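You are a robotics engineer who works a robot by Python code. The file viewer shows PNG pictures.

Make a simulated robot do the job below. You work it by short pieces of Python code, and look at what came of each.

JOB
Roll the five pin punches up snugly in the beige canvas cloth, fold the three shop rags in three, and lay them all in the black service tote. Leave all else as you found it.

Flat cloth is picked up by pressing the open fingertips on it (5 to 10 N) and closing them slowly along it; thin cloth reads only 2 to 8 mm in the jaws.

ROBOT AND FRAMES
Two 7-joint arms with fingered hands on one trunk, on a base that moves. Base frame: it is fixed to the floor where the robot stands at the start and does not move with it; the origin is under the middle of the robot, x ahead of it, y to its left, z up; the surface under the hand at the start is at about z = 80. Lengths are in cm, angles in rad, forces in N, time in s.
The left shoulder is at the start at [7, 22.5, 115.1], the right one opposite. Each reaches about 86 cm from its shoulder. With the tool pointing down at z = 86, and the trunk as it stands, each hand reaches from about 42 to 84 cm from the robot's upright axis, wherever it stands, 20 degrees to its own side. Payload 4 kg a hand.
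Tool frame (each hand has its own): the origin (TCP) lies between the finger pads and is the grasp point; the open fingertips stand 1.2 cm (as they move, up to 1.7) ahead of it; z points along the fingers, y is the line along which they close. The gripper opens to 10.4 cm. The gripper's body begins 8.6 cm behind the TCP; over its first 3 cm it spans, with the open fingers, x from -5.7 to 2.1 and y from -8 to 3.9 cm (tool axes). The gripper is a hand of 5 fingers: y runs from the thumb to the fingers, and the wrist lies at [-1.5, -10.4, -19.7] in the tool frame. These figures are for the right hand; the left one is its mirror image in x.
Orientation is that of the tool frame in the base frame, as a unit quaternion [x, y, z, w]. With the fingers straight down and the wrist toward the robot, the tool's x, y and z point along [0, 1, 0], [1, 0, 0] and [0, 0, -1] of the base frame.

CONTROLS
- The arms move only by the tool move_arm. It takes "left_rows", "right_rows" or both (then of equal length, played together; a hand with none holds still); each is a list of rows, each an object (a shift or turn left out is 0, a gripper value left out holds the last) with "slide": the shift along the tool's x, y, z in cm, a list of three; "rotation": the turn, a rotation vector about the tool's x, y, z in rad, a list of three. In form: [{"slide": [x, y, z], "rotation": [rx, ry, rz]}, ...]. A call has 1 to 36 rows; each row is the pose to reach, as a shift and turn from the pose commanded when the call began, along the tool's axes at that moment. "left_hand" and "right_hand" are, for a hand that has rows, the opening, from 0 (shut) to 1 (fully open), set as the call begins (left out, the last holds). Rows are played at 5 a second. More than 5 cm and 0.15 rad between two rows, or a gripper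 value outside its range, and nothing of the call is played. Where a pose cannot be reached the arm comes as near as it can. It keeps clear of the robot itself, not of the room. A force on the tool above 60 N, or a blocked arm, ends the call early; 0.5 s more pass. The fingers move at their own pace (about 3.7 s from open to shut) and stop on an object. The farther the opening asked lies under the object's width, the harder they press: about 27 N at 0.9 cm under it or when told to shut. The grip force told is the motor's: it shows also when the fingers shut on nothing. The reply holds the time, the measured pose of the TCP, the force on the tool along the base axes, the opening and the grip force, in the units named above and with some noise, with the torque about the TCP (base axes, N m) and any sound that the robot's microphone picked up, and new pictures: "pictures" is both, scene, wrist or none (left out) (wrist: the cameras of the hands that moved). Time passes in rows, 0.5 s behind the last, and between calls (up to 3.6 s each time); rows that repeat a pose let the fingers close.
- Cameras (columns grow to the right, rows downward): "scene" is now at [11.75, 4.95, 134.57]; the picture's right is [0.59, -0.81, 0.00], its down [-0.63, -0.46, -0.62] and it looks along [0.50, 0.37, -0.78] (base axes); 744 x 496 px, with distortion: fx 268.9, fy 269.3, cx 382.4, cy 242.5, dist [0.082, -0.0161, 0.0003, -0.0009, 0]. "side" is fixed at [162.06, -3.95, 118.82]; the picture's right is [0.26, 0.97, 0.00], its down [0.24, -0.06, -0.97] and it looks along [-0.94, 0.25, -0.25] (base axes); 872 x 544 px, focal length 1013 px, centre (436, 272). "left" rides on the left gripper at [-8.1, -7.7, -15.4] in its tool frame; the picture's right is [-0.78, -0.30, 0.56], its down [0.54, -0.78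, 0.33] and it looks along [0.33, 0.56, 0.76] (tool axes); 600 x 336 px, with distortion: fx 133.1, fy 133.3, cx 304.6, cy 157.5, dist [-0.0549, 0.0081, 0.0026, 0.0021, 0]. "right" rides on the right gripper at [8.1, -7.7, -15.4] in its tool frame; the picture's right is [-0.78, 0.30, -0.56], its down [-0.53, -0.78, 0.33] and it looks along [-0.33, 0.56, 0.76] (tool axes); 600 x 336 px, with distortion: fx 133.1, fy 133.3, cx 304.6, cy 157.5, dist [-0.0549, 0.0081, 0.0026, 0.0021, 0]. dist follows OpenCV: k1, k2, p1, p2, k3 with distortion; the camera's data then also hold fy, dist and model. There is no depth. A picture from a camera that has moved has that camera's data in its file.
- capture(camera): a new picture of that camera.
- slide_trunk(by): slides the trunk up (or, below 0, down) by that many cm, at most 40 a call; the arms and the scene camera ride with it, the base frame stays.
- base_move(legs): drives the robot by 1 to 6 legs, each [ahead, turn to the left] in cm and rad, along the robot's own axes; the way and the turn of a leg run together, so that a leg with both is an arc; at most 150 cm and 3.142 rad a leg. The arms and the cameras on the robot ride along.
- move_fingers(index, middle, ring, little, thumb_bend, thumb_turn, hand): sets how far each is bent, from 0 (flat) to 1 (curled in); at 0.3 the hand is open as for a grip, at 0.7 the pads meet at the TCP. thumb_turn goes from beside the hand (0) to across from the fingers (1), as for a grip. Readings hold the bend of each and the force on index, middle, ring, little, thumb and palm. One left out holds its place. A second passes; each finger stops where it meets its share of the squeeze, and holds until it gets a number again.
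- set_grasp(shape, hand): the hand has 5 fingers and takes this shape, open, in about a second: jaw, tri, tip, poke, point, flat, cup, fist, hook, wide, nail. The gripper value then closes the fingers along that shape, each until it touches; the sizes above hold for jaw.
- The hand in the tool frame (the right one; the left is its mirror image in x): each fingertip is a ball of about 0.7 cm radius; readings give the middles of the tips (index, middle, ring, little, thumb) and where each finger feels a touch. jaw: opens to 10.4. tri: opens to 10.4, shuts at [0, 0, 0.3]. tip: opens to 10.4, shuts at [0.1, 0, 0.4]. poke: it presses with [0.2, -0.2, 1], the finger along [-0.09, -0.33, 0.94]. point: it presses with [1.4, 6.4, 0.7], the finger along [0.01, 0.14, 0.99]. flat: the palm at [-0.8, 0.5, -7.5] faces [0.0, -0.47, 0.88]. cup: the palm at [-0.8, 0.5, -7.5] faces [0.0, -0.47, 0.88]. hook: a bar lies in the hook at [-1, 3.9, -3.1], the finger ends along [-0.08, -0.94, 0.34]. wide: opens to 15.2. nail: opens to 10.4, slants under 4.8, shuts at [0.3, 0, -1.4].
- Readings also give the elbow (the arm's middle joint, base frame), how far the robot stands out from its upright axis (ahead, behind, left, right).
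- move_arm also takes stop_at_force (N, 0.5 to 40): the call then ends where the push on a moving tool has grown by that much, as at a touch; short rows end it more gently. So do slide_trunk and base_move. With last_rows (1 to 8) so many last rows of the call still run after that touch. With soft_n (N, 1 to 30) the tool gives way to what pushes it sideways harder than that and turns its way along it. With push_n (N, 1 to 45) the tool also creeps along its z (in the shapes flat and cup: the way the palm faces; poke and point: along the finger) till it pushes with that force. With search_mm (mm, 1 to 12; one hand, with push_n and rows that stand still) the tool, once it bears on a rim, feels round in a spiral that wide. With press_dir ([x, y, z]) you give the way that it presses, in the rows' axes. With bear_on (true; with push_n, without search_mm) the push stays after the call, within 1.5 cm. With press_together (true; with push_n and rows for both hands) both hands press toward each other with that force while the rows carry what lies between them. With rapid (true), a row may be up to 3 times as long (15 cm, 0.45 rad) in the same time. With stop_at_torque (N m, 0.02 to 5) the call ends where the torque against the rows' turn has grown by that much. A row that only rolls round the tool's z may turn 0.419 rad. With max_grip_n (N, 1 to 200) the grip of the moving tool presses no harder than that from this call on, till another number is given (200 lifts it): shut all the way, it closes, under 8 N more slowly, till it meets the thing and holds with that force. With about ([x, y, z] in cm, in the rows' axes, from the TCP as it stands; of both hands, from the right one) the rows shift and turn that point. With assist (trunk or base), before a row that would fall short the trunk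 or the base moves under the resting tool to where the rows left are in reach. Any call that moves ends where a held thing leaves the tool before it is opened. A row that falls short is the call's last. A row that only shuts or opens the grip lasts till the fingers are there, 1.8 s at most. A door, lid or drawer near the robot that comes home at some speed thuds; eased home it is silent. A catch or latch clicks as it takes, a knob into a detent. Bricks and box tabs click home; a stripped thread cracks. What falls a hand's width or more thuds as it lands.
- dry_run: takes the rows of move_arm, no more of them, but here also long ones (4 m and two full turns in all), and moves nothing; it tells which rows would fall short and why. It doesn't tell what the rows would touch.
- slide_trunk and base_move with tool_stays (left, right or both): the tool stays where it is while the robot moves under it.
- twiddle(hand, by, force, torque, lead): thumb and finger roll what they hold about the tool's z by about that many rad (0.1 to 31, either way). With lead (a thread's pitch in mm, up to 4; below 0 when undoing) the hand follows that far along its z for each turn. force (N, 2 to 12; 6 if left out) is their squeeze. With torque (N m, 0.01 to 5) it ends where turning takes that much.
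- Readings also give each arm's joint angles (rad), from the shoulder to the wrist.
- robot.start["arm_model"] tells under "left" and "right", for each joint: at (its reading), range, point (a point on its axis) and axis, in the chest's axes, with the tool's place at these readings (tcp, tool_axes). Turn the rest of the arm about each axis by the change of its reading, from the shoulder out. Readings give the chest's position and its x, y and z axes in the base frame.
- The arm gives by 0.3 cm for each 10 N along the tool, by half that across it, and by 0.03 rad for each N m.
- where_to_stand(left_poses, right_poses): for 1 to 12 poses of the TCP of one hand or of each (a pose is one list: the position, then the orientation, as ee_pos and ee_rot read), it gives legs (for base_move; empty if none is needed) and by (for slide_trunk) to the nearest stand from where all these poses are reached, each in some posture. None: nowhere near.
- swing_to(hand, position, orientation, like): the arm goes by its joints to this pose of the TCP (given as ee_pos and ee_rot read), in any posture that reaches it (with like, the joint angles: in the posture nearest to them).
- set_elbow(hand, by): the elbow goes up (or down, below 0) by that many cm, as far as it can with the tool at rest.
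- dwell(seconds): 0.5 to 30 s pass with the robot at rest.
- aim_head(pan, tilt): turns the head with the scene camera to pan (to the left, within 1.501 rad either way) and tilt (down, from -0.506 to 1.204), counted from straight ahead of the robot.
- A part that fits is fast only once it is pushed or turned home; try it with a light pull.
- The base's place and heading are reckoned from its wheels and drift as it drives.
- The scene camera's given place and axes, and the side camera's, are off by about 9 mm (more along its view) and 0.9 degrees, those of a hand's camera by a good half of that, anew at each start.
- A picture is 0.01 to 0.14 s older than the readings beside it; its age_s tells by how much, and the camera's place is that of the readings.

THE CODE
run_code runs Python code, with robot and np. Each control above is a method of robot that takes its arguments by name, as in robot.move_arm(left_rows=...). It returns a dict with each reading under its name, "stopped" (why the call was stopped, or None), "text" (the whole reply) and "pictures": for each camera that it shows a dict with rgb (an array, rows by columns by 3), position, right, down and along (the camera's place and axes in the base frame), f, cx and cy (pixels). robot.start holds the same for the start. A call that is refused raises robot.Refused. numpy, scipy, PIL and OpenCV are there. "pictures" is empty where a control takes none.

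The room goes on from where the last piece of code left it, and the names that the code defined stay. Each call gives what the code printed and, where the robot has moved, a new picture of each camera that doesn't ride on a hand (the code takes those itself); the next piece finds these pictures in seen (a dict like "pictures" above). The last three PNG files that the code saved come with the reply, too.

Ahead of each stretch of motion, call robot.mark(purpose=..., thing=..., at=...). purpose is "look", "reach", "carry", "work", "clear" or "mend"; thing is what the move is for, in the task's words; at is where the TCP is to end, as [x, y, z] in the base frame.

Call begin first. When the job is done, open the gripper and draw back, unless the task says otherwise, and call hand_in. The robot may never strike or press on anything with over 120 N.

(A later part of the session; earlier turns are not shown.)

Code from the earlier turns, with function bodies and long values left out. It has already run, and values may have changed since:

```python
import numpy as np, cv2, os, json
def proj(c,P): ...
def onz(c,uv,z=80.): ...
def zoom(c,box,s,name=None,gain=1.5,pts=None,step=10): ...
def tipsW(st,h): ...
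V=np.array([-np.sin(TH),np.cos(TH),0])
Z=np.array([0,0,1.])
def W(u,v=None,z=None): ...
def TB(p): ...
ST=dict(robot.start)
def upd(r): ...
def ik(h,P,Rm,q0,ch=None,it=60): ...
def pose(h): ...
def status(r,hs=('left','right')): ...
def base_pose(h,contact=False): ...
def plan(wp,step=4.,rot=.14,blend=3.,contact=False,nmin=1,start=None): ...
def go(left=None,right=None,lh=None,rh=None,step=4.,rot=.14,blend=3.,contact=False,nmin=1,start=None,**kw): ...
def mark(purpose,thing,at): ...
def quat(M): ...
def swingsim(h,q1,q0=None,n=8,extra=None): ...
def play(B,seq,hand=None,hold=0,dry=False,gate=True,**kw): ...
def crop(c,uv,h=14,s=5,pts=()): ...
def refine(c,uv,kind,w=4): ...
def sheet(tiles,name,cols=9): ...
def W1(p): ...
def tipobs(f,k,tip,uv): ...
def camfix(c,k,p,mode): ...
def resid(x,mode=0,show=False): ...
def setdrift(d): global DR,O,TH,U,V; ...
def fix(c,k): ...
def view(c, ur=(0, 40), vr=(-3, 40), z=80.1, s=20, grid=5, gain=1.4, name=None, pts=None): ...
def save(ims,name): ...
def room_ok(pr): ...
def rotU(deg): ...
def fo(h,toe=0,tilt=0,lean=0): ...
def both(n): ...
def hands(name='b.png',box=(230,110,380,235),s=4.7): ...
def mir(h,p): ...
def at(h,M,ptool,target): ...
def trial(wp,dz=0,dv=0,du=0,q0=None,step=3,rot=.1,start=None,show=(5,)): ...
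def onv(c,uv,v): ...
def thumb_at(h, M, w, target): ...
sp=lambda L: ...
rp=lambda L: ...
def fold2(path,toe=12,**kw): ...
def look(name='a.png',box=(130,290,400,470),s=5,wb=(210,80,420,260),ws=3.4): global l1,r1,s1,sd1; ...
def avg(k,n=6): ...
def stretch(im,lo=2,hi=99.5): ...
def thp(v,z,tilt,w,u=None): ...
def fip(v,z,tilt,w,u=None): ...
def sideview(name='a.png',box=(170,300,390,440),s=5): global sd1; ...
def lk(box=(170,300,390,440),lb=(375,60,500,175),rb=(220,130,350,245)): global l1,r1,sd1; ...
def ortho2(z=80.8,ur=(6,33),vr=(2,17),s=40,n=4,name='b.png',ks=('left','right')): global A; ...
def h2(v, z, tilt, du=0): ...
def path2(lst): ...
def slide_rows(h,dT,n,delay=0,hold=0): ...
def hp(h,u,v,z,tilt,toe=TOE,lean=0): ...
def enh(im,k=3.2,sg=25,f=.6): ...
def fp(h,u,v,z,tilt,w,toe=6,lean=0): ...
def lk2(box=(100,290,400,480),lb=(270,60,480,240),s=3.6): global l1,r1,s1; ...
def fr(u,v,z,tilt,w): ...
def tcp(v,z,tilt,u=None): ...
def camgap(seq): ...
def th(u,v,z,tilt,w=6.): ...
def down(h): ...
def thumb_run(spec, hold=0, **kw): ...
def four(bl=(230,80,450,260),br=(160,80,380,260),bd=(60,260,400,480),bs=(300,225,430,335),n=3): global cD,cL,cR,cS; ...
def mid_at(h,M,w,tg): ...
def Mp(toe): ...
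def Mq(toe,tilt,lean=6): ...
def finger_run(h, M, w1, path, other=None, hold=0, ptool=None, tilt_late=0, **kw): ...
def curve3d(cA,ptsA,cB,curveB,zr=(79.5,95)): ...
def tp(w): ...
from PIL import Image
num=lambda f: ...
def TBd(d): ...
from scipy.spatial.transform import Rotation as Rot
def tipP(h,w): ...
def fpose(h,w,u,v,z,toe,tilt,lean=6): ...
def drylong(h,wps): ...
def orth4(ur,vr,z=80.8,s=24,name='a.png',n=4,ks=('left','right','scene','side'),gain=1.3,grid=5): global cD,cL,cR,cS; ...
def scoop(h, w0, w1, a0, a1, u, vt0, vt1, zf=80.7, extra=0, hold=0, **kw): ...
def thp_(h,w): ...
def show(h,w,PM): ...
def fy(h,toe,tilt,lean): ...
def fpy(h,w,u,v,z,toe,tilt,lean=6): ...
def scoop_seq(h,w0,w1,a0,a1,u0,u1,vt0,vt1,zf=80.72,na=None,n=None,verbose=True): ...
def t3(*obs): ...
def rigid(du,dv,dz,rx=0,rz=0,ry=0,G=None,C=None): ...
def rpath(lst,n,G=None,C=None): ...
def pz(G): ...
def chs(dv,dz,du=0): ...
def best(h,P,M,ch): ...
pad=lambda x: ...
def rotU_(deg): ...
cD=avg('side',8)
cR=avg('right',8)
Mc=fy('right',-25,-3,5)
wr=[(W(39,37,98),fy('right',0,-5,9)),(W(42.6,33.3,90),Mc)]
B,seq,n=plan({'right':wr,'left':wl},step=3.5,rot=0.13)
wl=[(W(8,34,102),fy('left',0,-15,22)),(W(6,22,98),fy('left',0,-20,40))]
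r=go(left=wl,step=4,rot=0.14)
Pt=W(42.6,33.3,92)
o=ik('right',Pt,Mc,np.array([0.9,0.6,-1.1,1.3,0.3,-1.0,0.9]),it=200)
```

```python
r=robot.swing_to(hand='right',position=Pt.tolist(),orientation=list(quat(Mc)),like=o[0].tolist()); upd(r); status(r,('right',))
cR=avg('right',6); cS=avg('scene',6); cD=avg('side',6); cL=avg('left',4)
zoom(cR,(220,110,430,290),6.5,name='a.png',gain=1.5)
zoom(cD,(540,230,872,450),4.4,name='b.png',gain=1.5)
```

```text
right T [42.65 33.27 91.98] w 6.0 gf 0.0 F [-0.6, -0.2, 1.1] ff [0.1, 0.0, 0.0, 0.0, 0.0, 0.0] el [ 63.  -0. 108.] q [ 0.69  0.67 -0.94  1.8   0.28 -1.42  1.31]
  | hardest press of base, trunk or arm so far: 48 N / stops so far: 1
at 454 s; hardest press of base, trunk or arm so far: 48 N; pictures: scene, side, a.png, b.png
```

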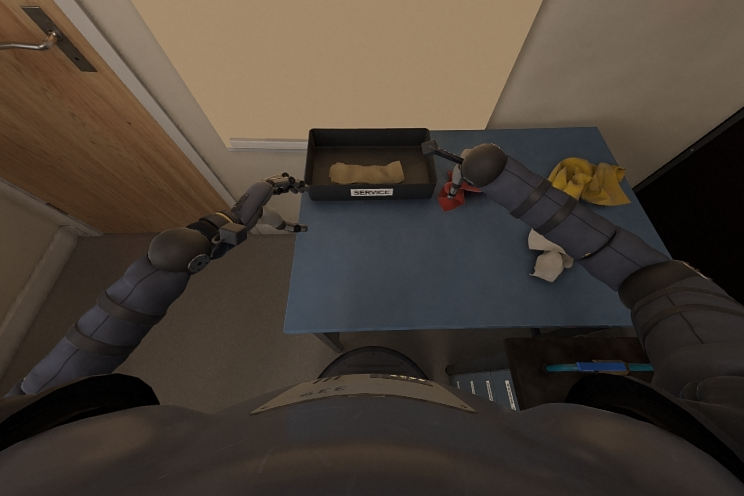

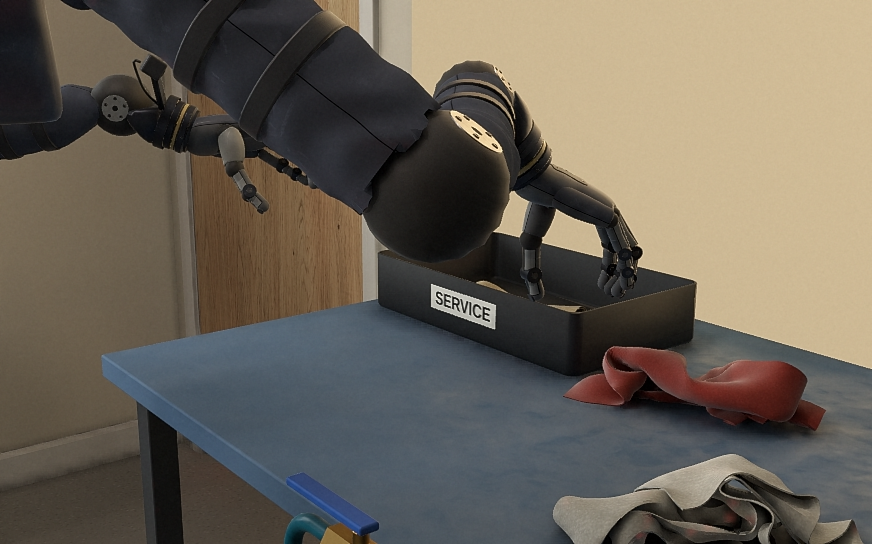

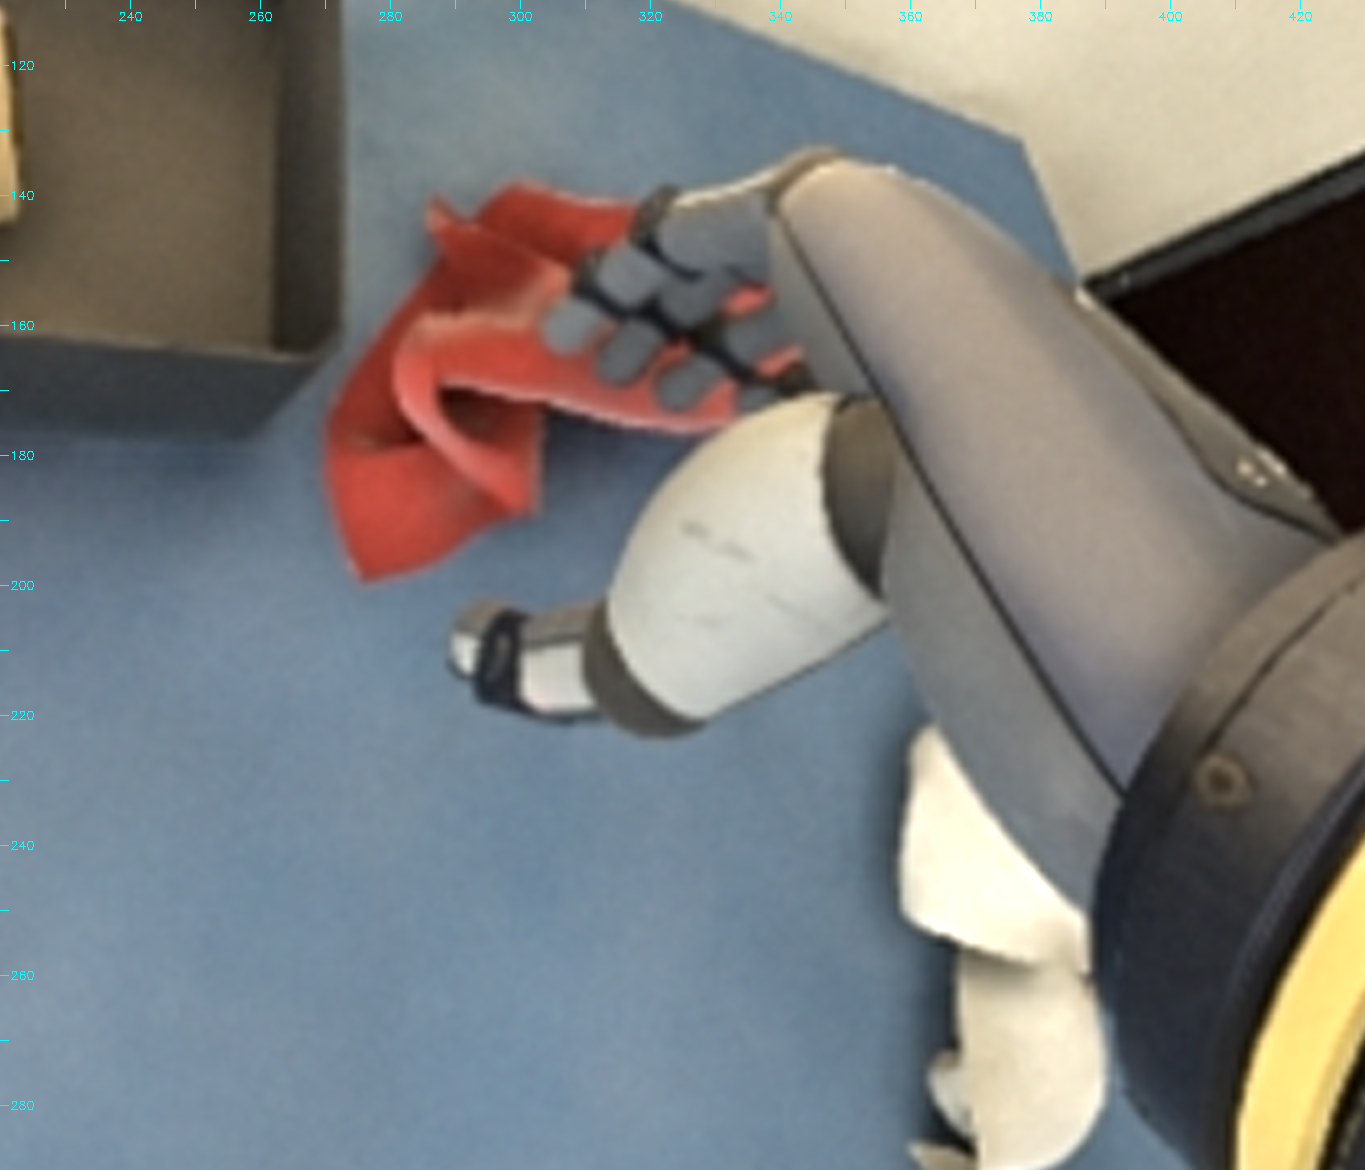

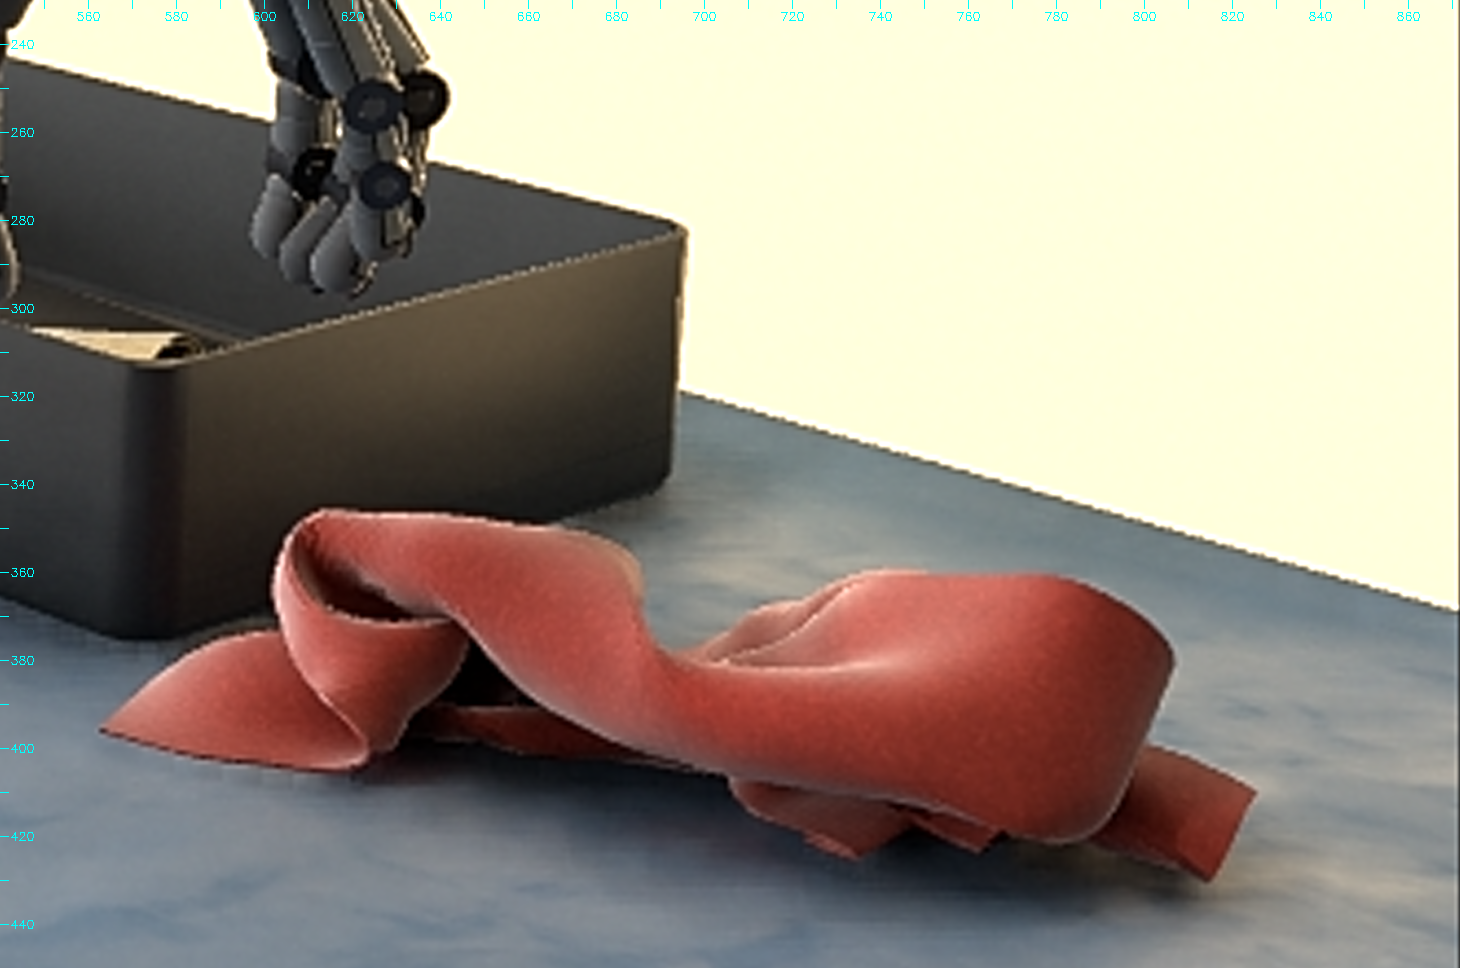

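```python
print('corner',t3((cR,(275.5,199.5)),(cD,(563,396))))
print('foldtip',t3((cR,(301,189)),(cD,(622,404))))
print('looptop',t3((cR,(284,160)),(cD,(611,347))))
print(curve3d(cD,[(603,360),(604,375),(610,388),(620,398)],cR,[(285,159),(281,163),(281,170),(286,178),(293,184),(300,189)]))
print(curve3d(cD,[(570,390),(580,381),(590,376),(602,373)],cR,[(275,199),(272,191),(270,182),(270,174),(274,166),(282,157),(288,150)]))
view(cR,ur=(36,56),vr=(27,47),z=80.8,s=40,name='a.png')
```

```text
corner [42.5 32.7 80.2]
foldtip [48.6 34.9 80.8]
looptop [42.8 39.7 84.4]
[[43.1 37.9 83.2  0.1]
 [45.5 35.4 82.8  0.4]
 [46.1 35.7 81.5  0.7]
 [45.3 38.4 79.5  0.3]]
[[41.9 34.4 80.3  0. ]
 [41.3 36.5 80.6  0.1]
 [41.2 38.  80.8  0.1]
 [41.7 39.3 81.   0.2]]
at 454 s; hardest press of base, trunk or arm so far: 48 N; pictures: a.png
```

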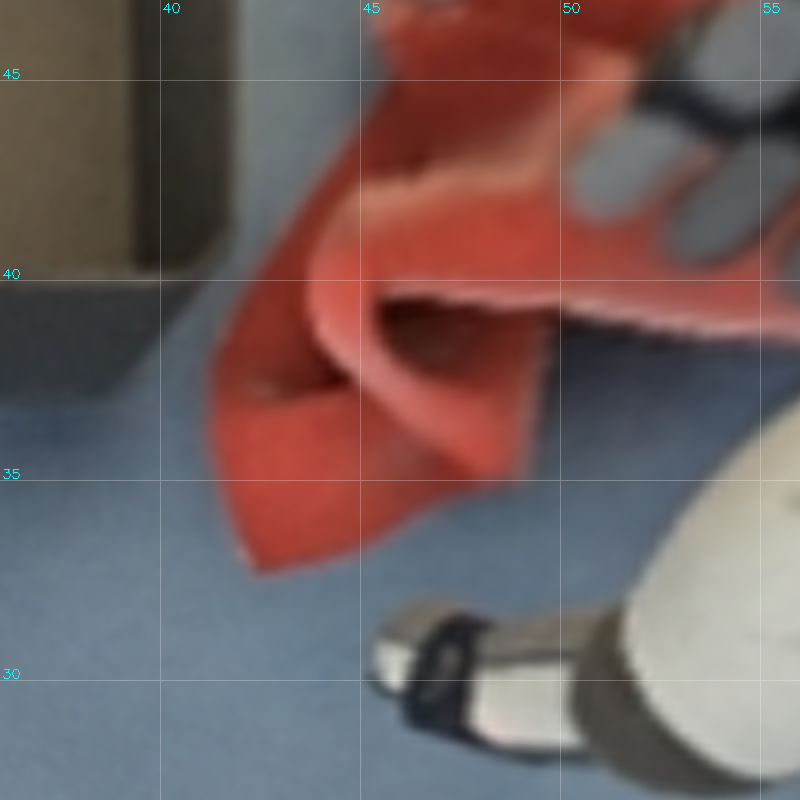

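```python
mark('reach','red shop rag',W(42.8,33.8,81.2))
Mc=fy('right',-22,-1,4); wq=3.7
def th_pose(h,M,w,u,v,z): return (W(u,v,z)-M@thp_(h,w),M)
PM=th_pose('right',Mc,wq,41.9,31.6,80.95); show('right',wq,PM)
wr=[(PM[0]+4.5*Z-0.8*V,Mc),(PM[0]+1.2*Z-0.2*V,Mc),PM]
r=go(right=wr,rh=wq/10.4,step=1.8,blend=1.0)
print([TB(p).round(2) for p in tipsW(ST,'right')])
cR=avg('right',3); cD=avg('side',3)
a=np.array(zoom(cR,(240,120,380,240),5.5,gain=1.5)); b=np.array(zoom(cD,(520,300,700,430),5.1,gain=1.5)); H=min(len(a),len(b))
Image.fromarray(np.hstack([a[:H],b[:H]])).save('a.png')
```

```text
right TCP [42.9 34.  81.3] mid [44.9 36.  80.9] idx [43.3 36.6 81. ] ring [46.5 35.4 81.1] th [41.9 31.6 81. ] cam [33.4 29.3 97.1] wr [ 41.5  23.  100.6]
right T [42.83 33.98 81.32] w 3.68 gf 0.1 F [-1.4, -1.8, 3.3] ff [0.0, 0.1, 0.0, 0.0, 0.0, 0.0] el [ 60.  -2. 105.] q [ 0.6   0.59 -0.98  1.52  0.21 -1.14  1.28]
  | right joints allow a turn about the tool's z of: [1.92, -0.873] / hardest press of base, trunk or arm so far: 48 N / stops so far: 1
[array([43.17, 36.62, 80.99]), array([44.87, 35.97, 80.9 ]), array([46.29, 35.38, 81.08]), array([47.96, 35.01, 82.2 ]), array([41.84, 31.58, 80.97])]
at 456 s; hardest press of base, trunk or arm so far: 48 N; pictures: scene, side, a.png
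```

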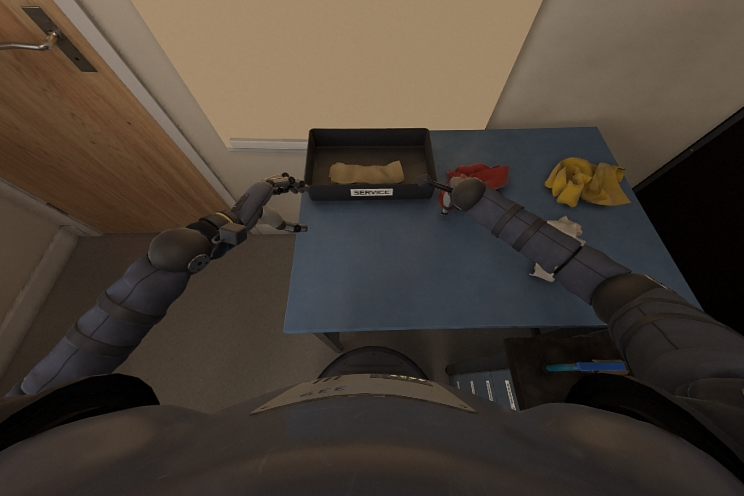

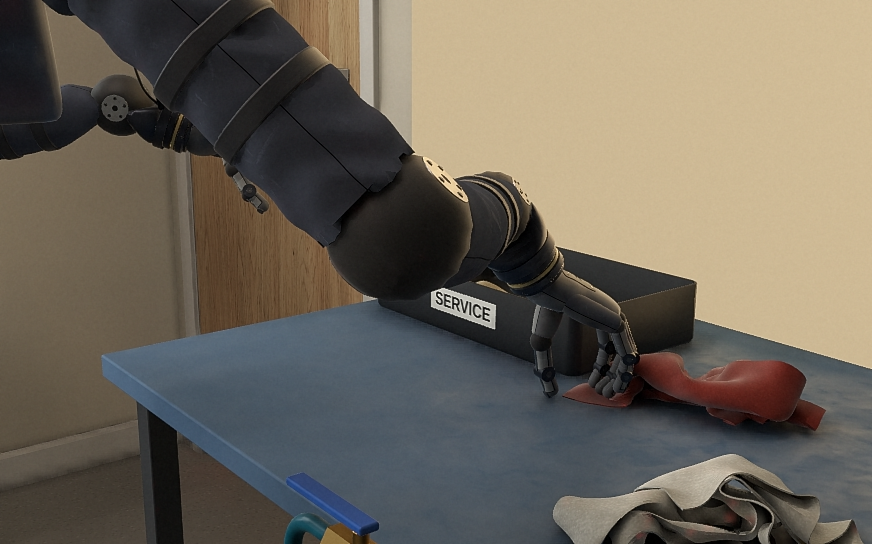

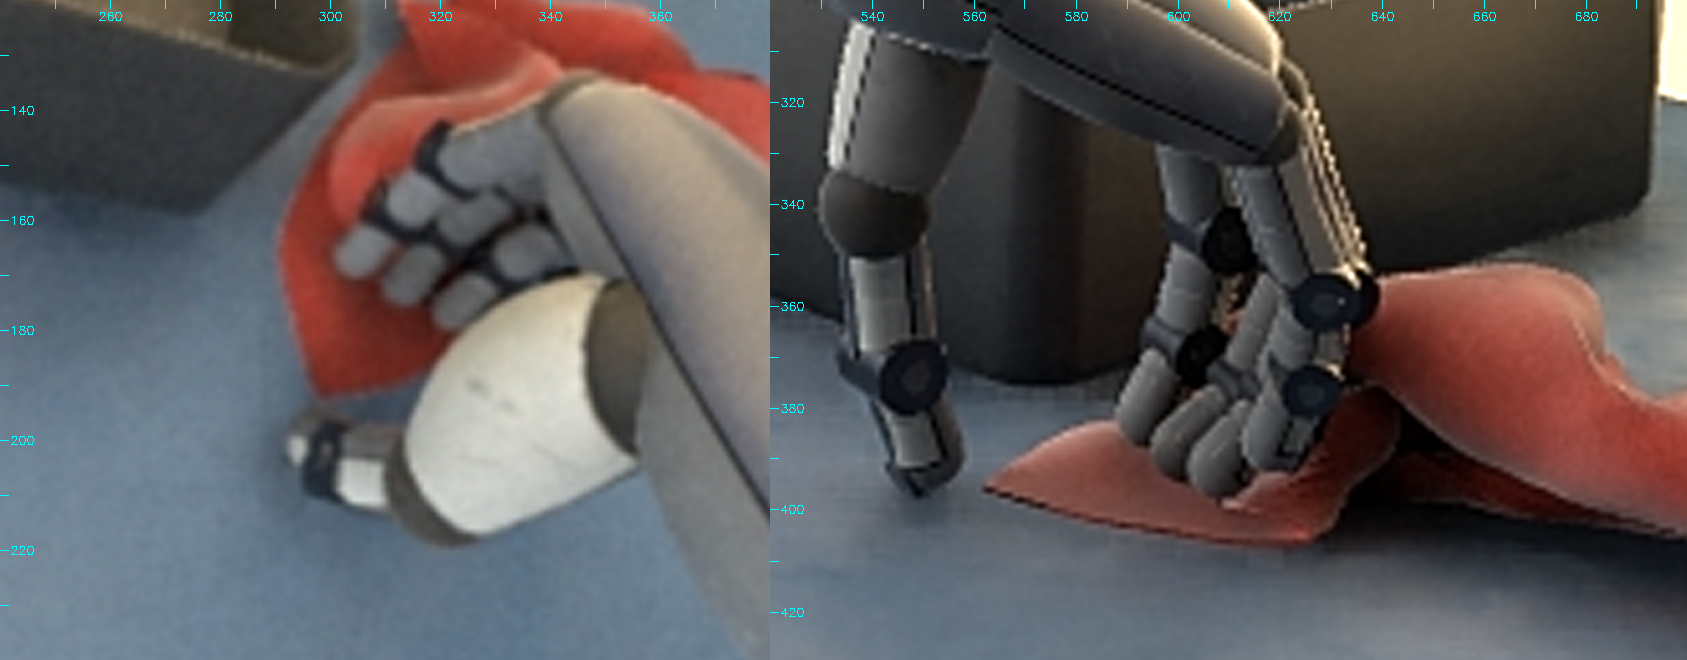

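```python
def press_pinch(h,w,tilt=-2.0,push=6,back=0.5,grip=22,npress=4):
    rows=[{'slide':[0,0,0.12*min(k,2)/2],'rotation':[np.radians(tilt)*min(k,2)/2*TS,0,0]} for k in range(1,npress+1)]
    r=robot.move_arm(**{h+'_rows':rows},push_n=push); upd(r); status(r,(h,))
    n=int(np.ceil(w/0.56))
    rows=[{'slide':[0,-back*min(w,0.56*k),0],'rotation':[0,0,0]} for k in range(1,n+4)]
    r=robot.move_arm(**{h+'_rows':rows,h+'_hand':0.0},push_n=push,max_grip_n=grip); upd(r); status(r,(h,))
    print([TB(p).round(2) for p in tipsW(ST,h)]); return r
TS=np.sign(Rot.from_matrix(fy('right',0,0,0).T@fy('right',0,10,0)).as_rotvec()[0]); print(TS)
r=press_pinch('right',3.7)
def two(br=(240,120,380,240),bd=(520,300,700,430),k='right',name='a.png',n=3):
    global cR,cL,cD
    c_=avg(k,n); cD=avg('side',n)
    if k=='right': cR=c_
    else: cL=c_
    H=660
    a=np.array(zoom(c_,br,H/(br[3]-br[1]),gain=1.5)); b=np.array(zoom(cD,bd,H/(bd[3]-bd[1]),gain=1.5)); H=min(len(a),len(b))
    Image.fromarray(np.hstack([a[:H],b[:H]])).save(name)
two(bd=(490,300,670,430))
```

```text
1.0
right T [42.77 33.95 81.25] w 3.71 gf 0.0 F [0.6, -1.3, 5.9] ff [0.0, 0.1, 0.0, 0.0, 4.2, 0.0] el [ 60.  -2. 105.] q [ 0.59  0.59 -0.98  1.53  0.17 -1.13  1.3 ]
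  | right joints allow a turn about the tool's z of: [2.094, -0.873] / hardest press of base, trunk or arm so far: 48 N / stops so far: 1
right T [42.08 32.3  81.23] w 0.0 gf 22.0 F [-0.1, -1.0, 5.4] ff [0.0, 0.1, 0.0, 0.0, 1.3, 0.0] el [ 60.  -3. 105.] q [ 0.55  0.6  -0.99  1.59  0.14 -1.16  1.32]
  | right joints allow a turn about the tool's z of: [2.443, -1.047] / hardest press of base, trunk or arm so far: 48 N / stops so far: 1
[array([41.52, 32.81, 80.94]), array([43.13, 32.39, 80.92]), array([44.52, 31.24, 80.98]), array([46.15, 30.7 , 82.04]), array([41.72, 31.36, 80.95])]
at 459 s; hardest press of base, trunk or arm so far: 48 N; pictures: scene, side, a.png
```

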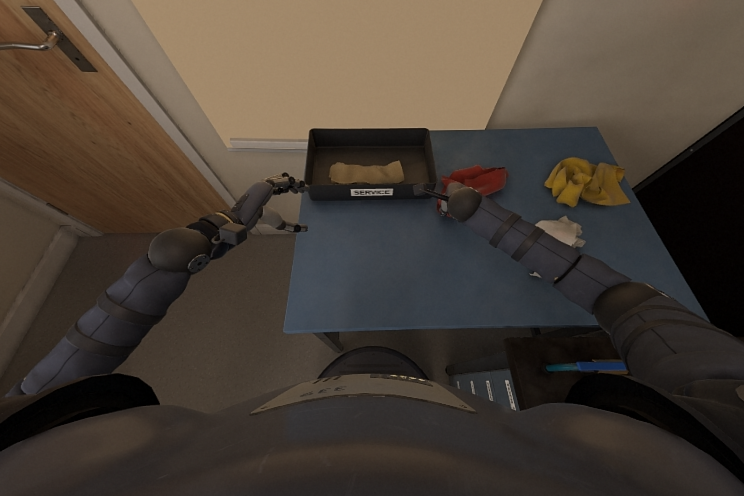

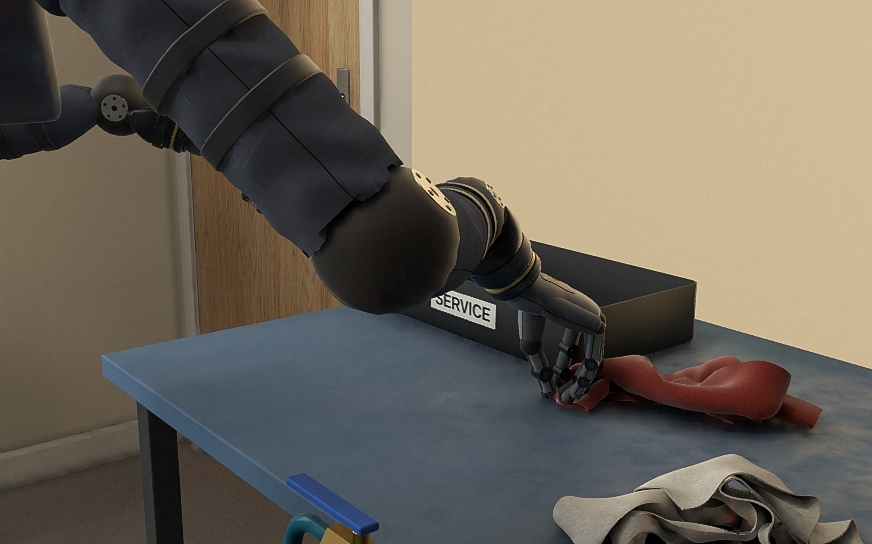

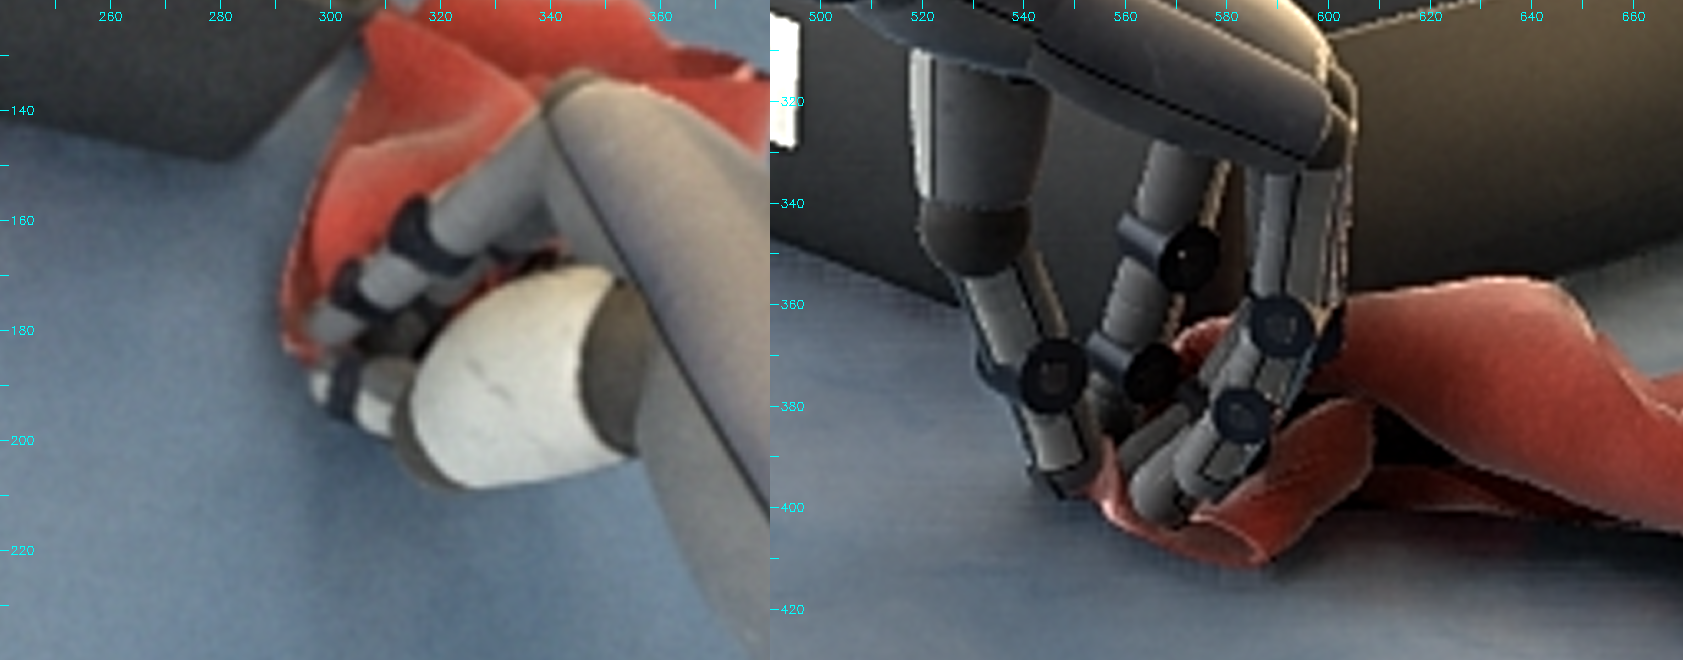

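```python
mark('carry','red shop rag',W(32,22,118))
p0,M0=base_pose('right',True)
wr=[(p0+3*Z,M0),(W(41,29,92),fy('right',-15,-8,8)),(W(36,24,106),fy('right',0,-20,18)),(W(32,22,118),fy('right',12,-32,26))]
B,seq,n=plan({'right':wr},step=3.0,rot=0.12,contact=True); print(n)
play(B,seq,None,0,dry=True)
r=play(B,seq,None,3)
def rag3(bs=(280,60,520,320),bd=(250,0,700,430),bl=(150,0,600,336),k='left',n=3):
    global cS,cD,cL,cR
    cS=avg('scene',n); cD=avg('side',n); c_=avg(k,n)
    if k=='left': cL=c_
    else: cR=c_
    H=900
    a=np.array(zoom(cS,bs,H/(bs[3]-bs[1]),gain=1.7)); b=np.array(zoom(cD,bd,H/(bd[3]-bd[1]),gain=1.4,step=20)); H_=min(len(a),len(b))
    Image.fromarray(np.hstack([a[:H_],b[:H_]])).save('a.png')
    zoom(c_,bl,min(900/(bl[3]-bl[1]),1400/(bl[2]-bl[0])),name='b.png',gain=1.4,step=20)
rag3()
```

```text
15
 pred right n 15 err 0.0 margin 0.03 q [ 0.73  1.08 -0.69  2.48  0.65 -0.86  1.16] elbow end [ 72.  -7. 117.] min [ 61.  -7. 105.] max [ 72.  -3. 117.]
 dry: None | every row is in reach
right T [ 31.97  21.92 117.95] w 0.0 gf 22.2 F [-1.0, 1.5, -1.9] ff [0.0, 0.0, 0.0, 0.0, 0.0, 0.1] el [ 72.  -7. 117.] q [ 0.73  1.09 -0.69  2.48  0.65 -0.86  1.17]
  | right joints allow a turn about the tool's z of: [0.0, -0.524] / hardest press of base, trunk or arm so far: 48 N / stops so far: 1
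at 468 s; hardest press of base, trunk or arm so far: 48 N; pictures: scene, side, a.png, b.png
```

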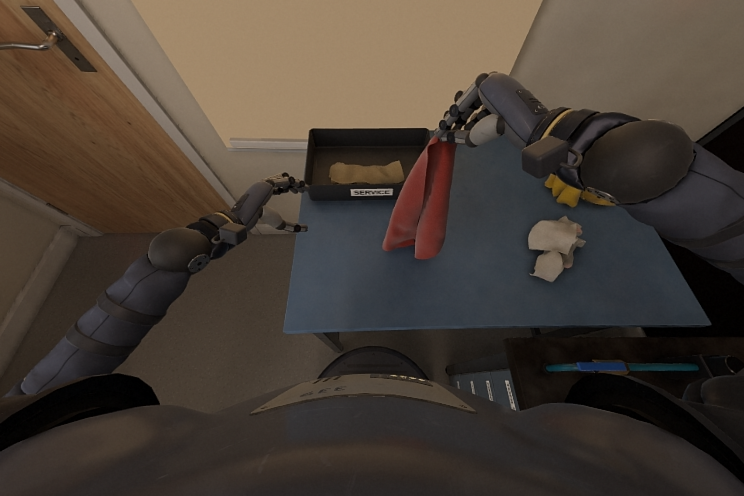

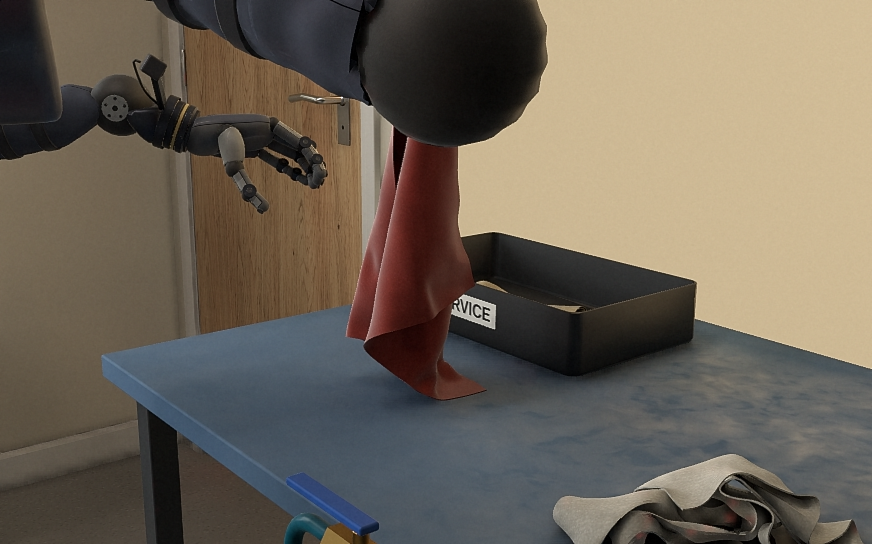

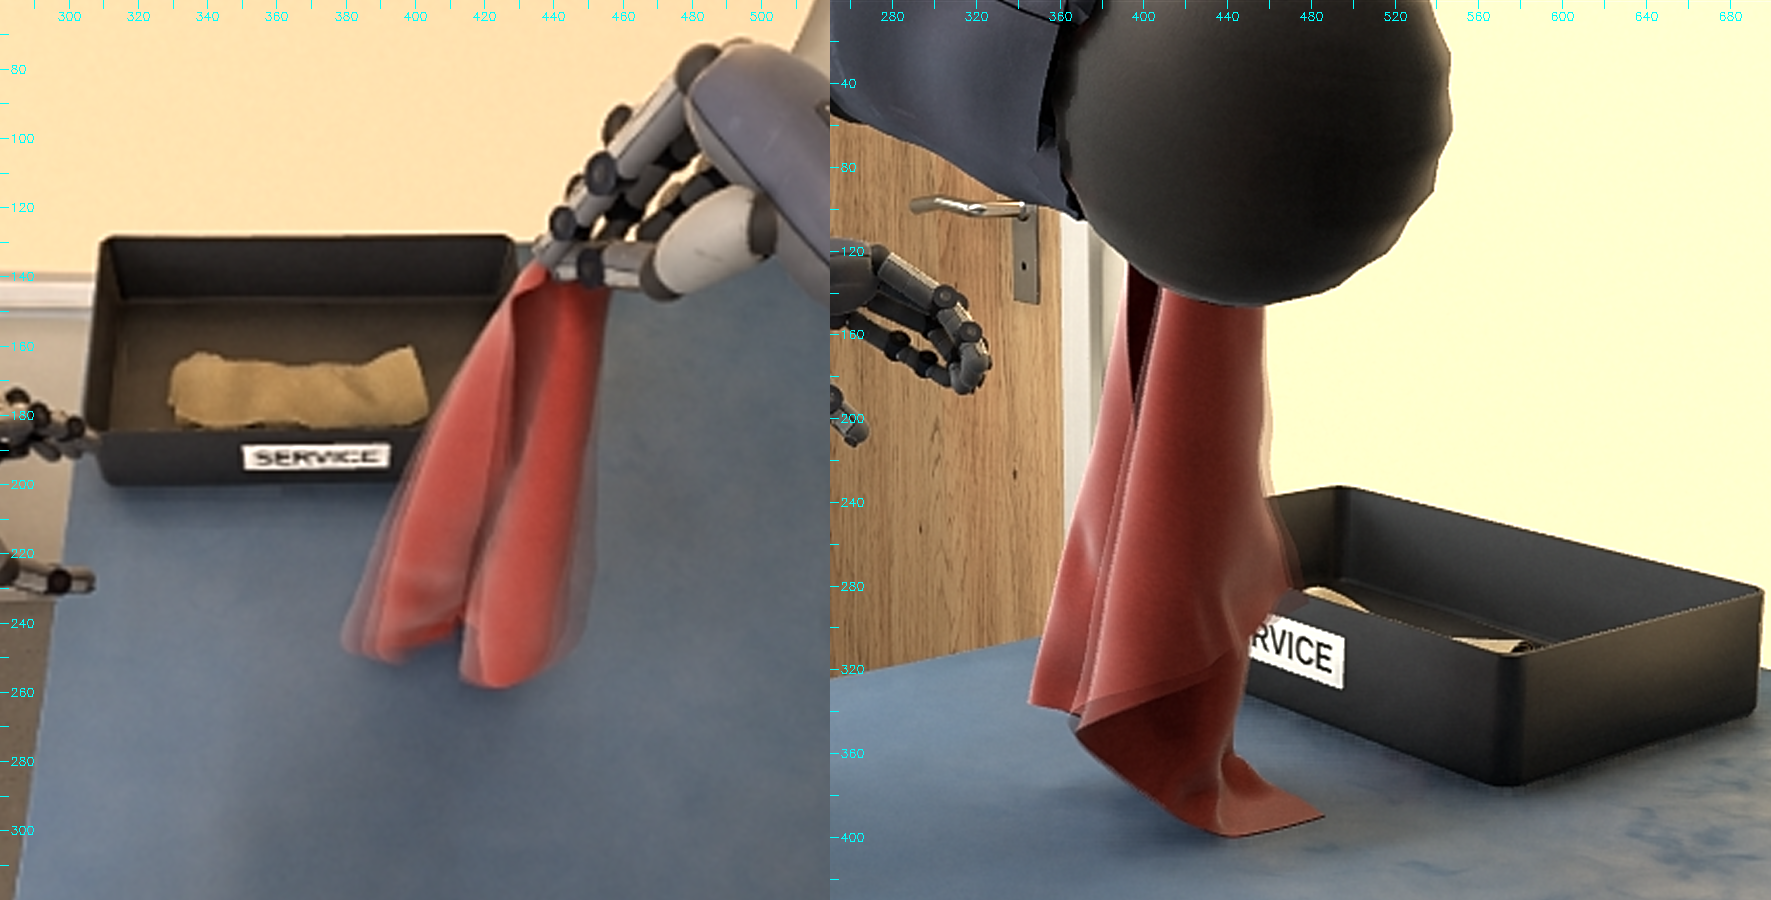

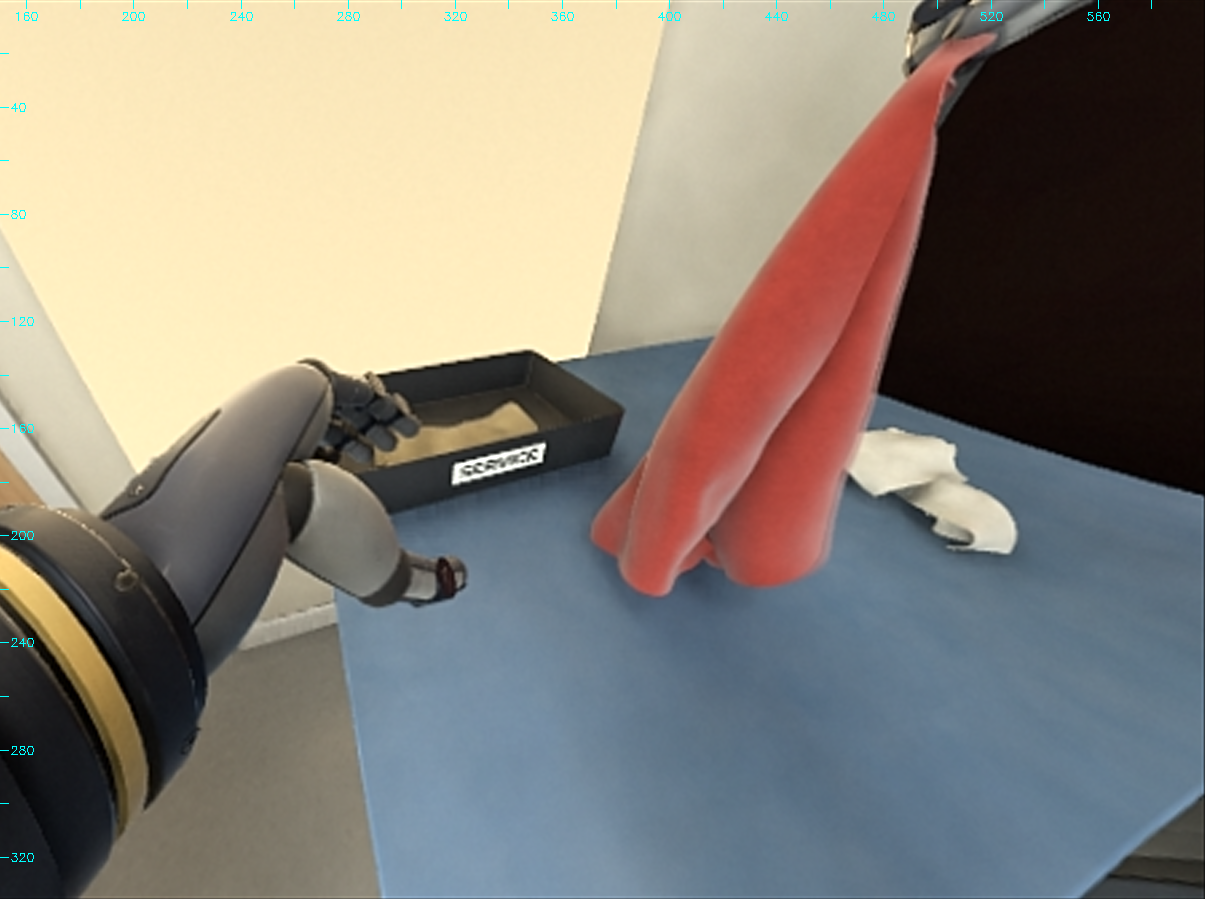

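```python
cS=avg('scene',3); cD=avg('side',3); cL=avg('left',3); cR=avg('right',3)
a=np.array(zoom(cL,(350,120,480,240),6,gain=1.4)); b=np.array(zoom(cR,(180,130,380,336),3.5,gain=1.4)); H=min(len(a),len(b))
Image.fromarray(np.hstack([a[:H],b[:H]])).save('a.png')
a=np.array(zoom(cS,(370,160,470,270),7,gain=1.7)); b=np.array(zoom(cD,(320,200,520,420),3.5,gain=1.5)); H=min(len(a),len(b))
Image.fromarray(np.hstack([a[:H],b[:H]])).save('b.png')
print(TB(cL['position']),TB(cR['position']),TB(cS['position']))
```

```text
[  2.057   9.092 111.821] [ 35.012   6.211 128.868] [ 21.114 -11.705 146.738]
at 468 s; hardest press of base, trunk or arm so far: 48 N; pictures: a.png, b.png
```

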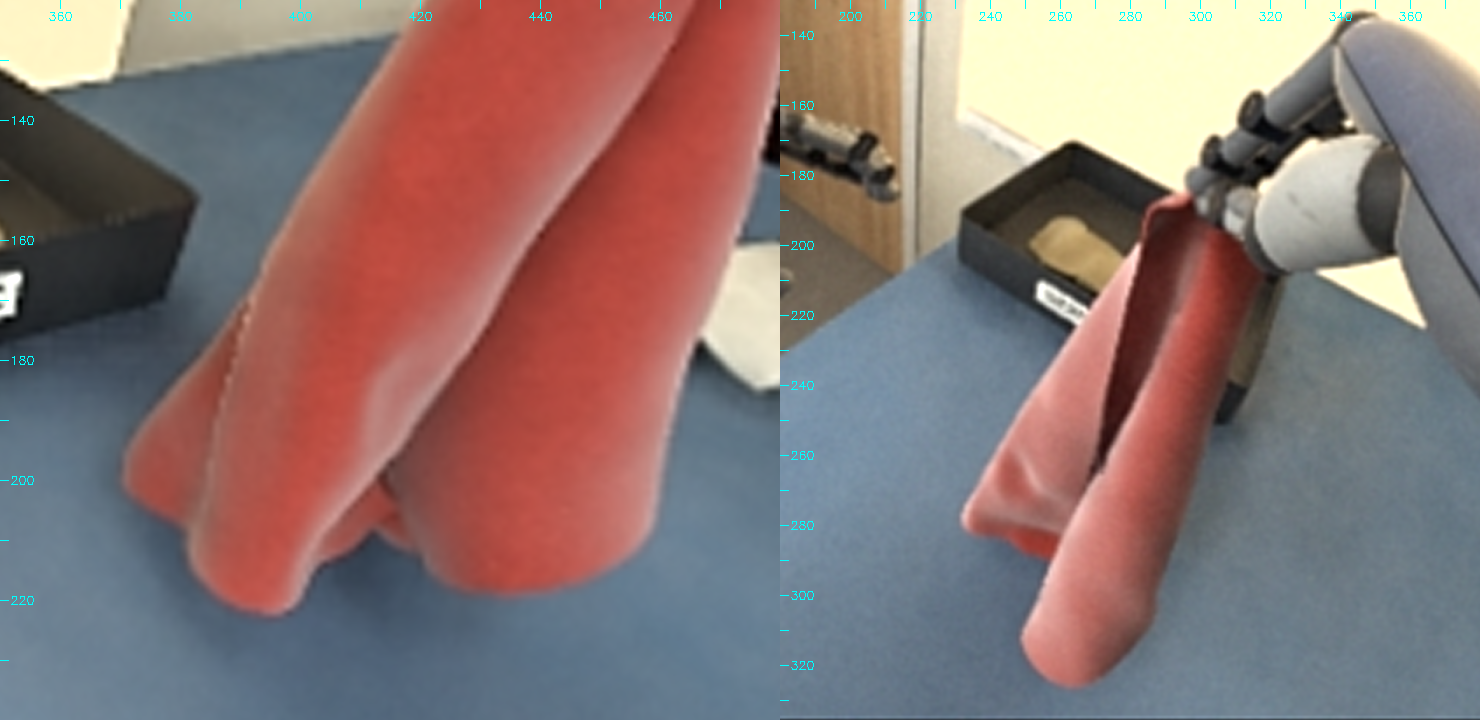

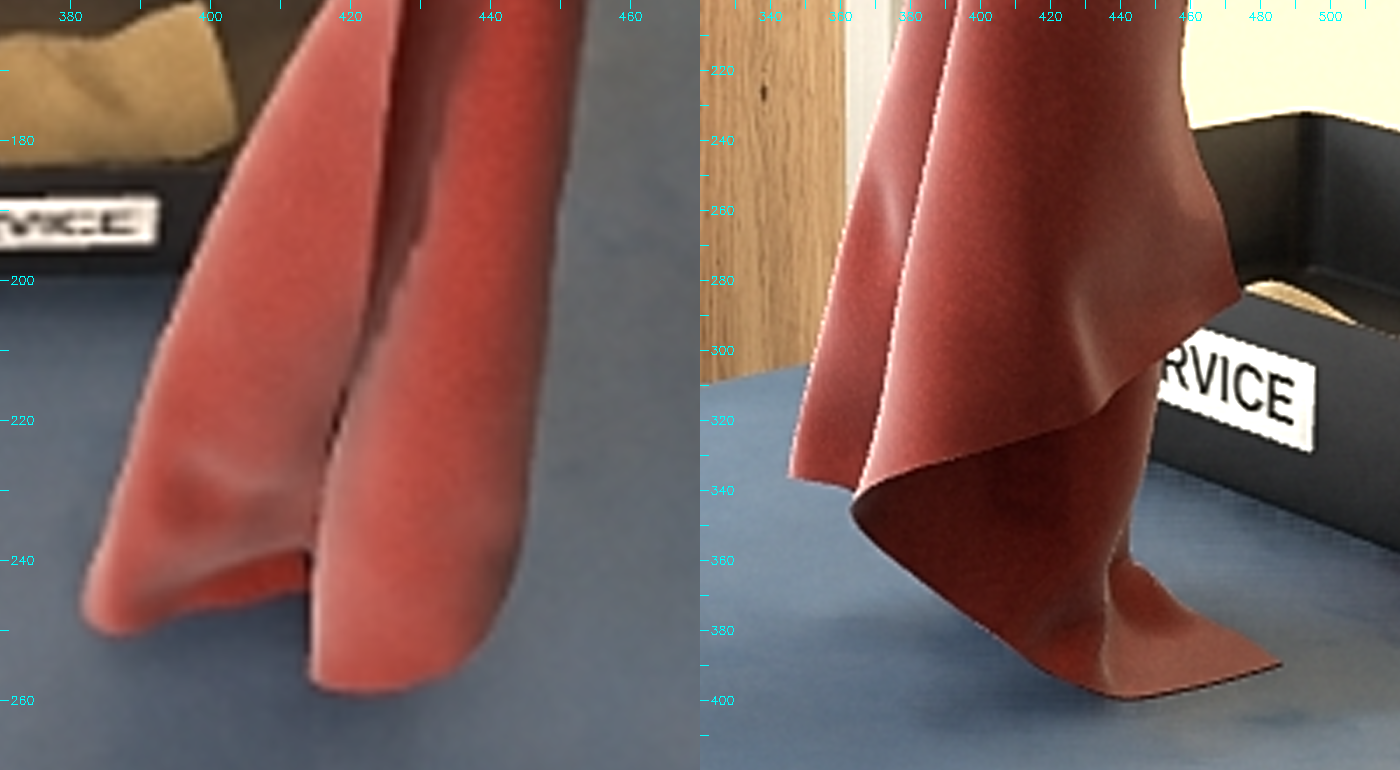

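```python
print('edge to B',curve3d(cS,[(427,150),(425,175),(422.5,200),(418,222),(415.5,237)],cR,[(287,187),(284,195),(281,215),(277,235),(272,255),(268,272),(263,285)],zr=(80,120)))
print('left lobe tip',t3((cS,(386,250)),(cR,(234,280)),(cL,(394,222)),(cD,(348,337))))
print('right lobe',t3((cS,(418,258)),(cR,(255,322)),(cL,(428,217)),(cD,(364,345))))
print('bottom corner',TB(onz(cD,(486,390),80.2)).round(1))
for z in (86,88,89,90,91,92):
    X=onz(cD,(474,284),z); print(z,TB(X).round(1),round(float(np.linalg.norm(X-pose('right')[0])),1),np.round(proj(cL,X)),np.round(proj(cS,X)),np.round(proj(cR,X)))
print('B',t3((cS,(415.5,238)),(cL,(413,200))))
```

```text
edge to B [[ 30.   21.3 115.    0.1]
 [ 30.6  21.  109.5   0.3]
 [ 31.2  20.6 102.7   0.3]
 [ 31.6  20.7  94.1   0. ]
 [ 31.7  19.9  88.3   0.1]]
left lobe tip [24.5 18.2 84.7]
right lobe [32.5 15.4 85.8]
bottom corner [[36.3 27.6 80.2]]
86 [[19.1 40.4 86. ]] 39.1 [[327. 163.]] [[365. 179.]] [[268. 209.]]
88 [[24.8 35.5 88. ]] 33.7 [[352. 163.]] [[385. 188.]] [[275. 222.]]
89 [[27.6 33.1 89. ]] 31.3 [[366. 163.]] [[396. 193.]] [[279. 230.]]
90 [[30.4 30.7 90. ]] 29.3 [[381. 163.]] [[408. 198.]] [[283. 239.]]
91 [[33.3 28.3 91. ]] 27.7 [[398. 163.]] [[420. 203.]] [[288. 250.]]
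92 [[36.1 25.8 92. ]] 26.6 [[415. 163.]] [[433. 209.]] [[294. 263.]]
B [32.1 20.6 85.9]
at 468 s; hardest press of base, trunk or arm so far: 48 N; pictures: none, as the robot has not moved
```

```python
mark('work','red shop rag',W(34,22,121))
wr=[(W(34,22,121),fy('right',58,-25,14))]
wl=[(W(10,25,96),fy('left',5,-15,58))]
B,seq,n=plan({'right':wr,'left':wl},step=2.0,rot=0.09); print(n)
play(B,seq,None,0,dry=True)
r=play(B,seq,{'left':6/10.4},5)
rag3(n=1)
```

```text
10
 pred right n 10 err 0.0 margin 0.05 q [ 1.08  1.06 -0.78  2.02  1.96 -0.96 -0.21] elbow end [ 71.  -3. 121.] min [ 71.  -7. 118.] max [ 73.  -3. 122.]
 pred left n 10 err 0.0 margin 0.30 q [ 0.2   0.91 -0.69  1.9   1.7  -0.19  0.09] elbow end [-27. -10. 108.] min [-28. -18. 103.] max [-24. -10. 108.]
 dry: None | every row is in reach
right T [ 33.95  22.   120.98] w 0.0 gf 22.2 F [-0.9, 0.3, -0.7] ff [0.0, 0.1, 0.0, 0.0, 0.1, 0.0] el [ 71.  -3. 121.] q [ 1.05  1.05 -0.75  2.02  1.94 -0.98 -0.21]
left T [10.01 24.96 95.97] w 5.89 gf 0.1 F [-2.0, -0.7, 2.1] ff [0.0, 0.0, 0.1, 0.1, 0.1, 0.0] el [-27. -11. 107.] q [ 0.16  0.88 -0.63  1.89  1.7  -0.24  0.08]
  | left joints allow a turn about the tool's z of: [0.0, 0.0] / right joints allow a turn about the tool's z of: [2.967, -2.967] / hardest press of base, trunk or arm so far: 48 N / stops so far: 1
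at 473 s; hardest press of base, trunk or arm so far: 48 N; pictures: scene, side, a.png, b.png
```

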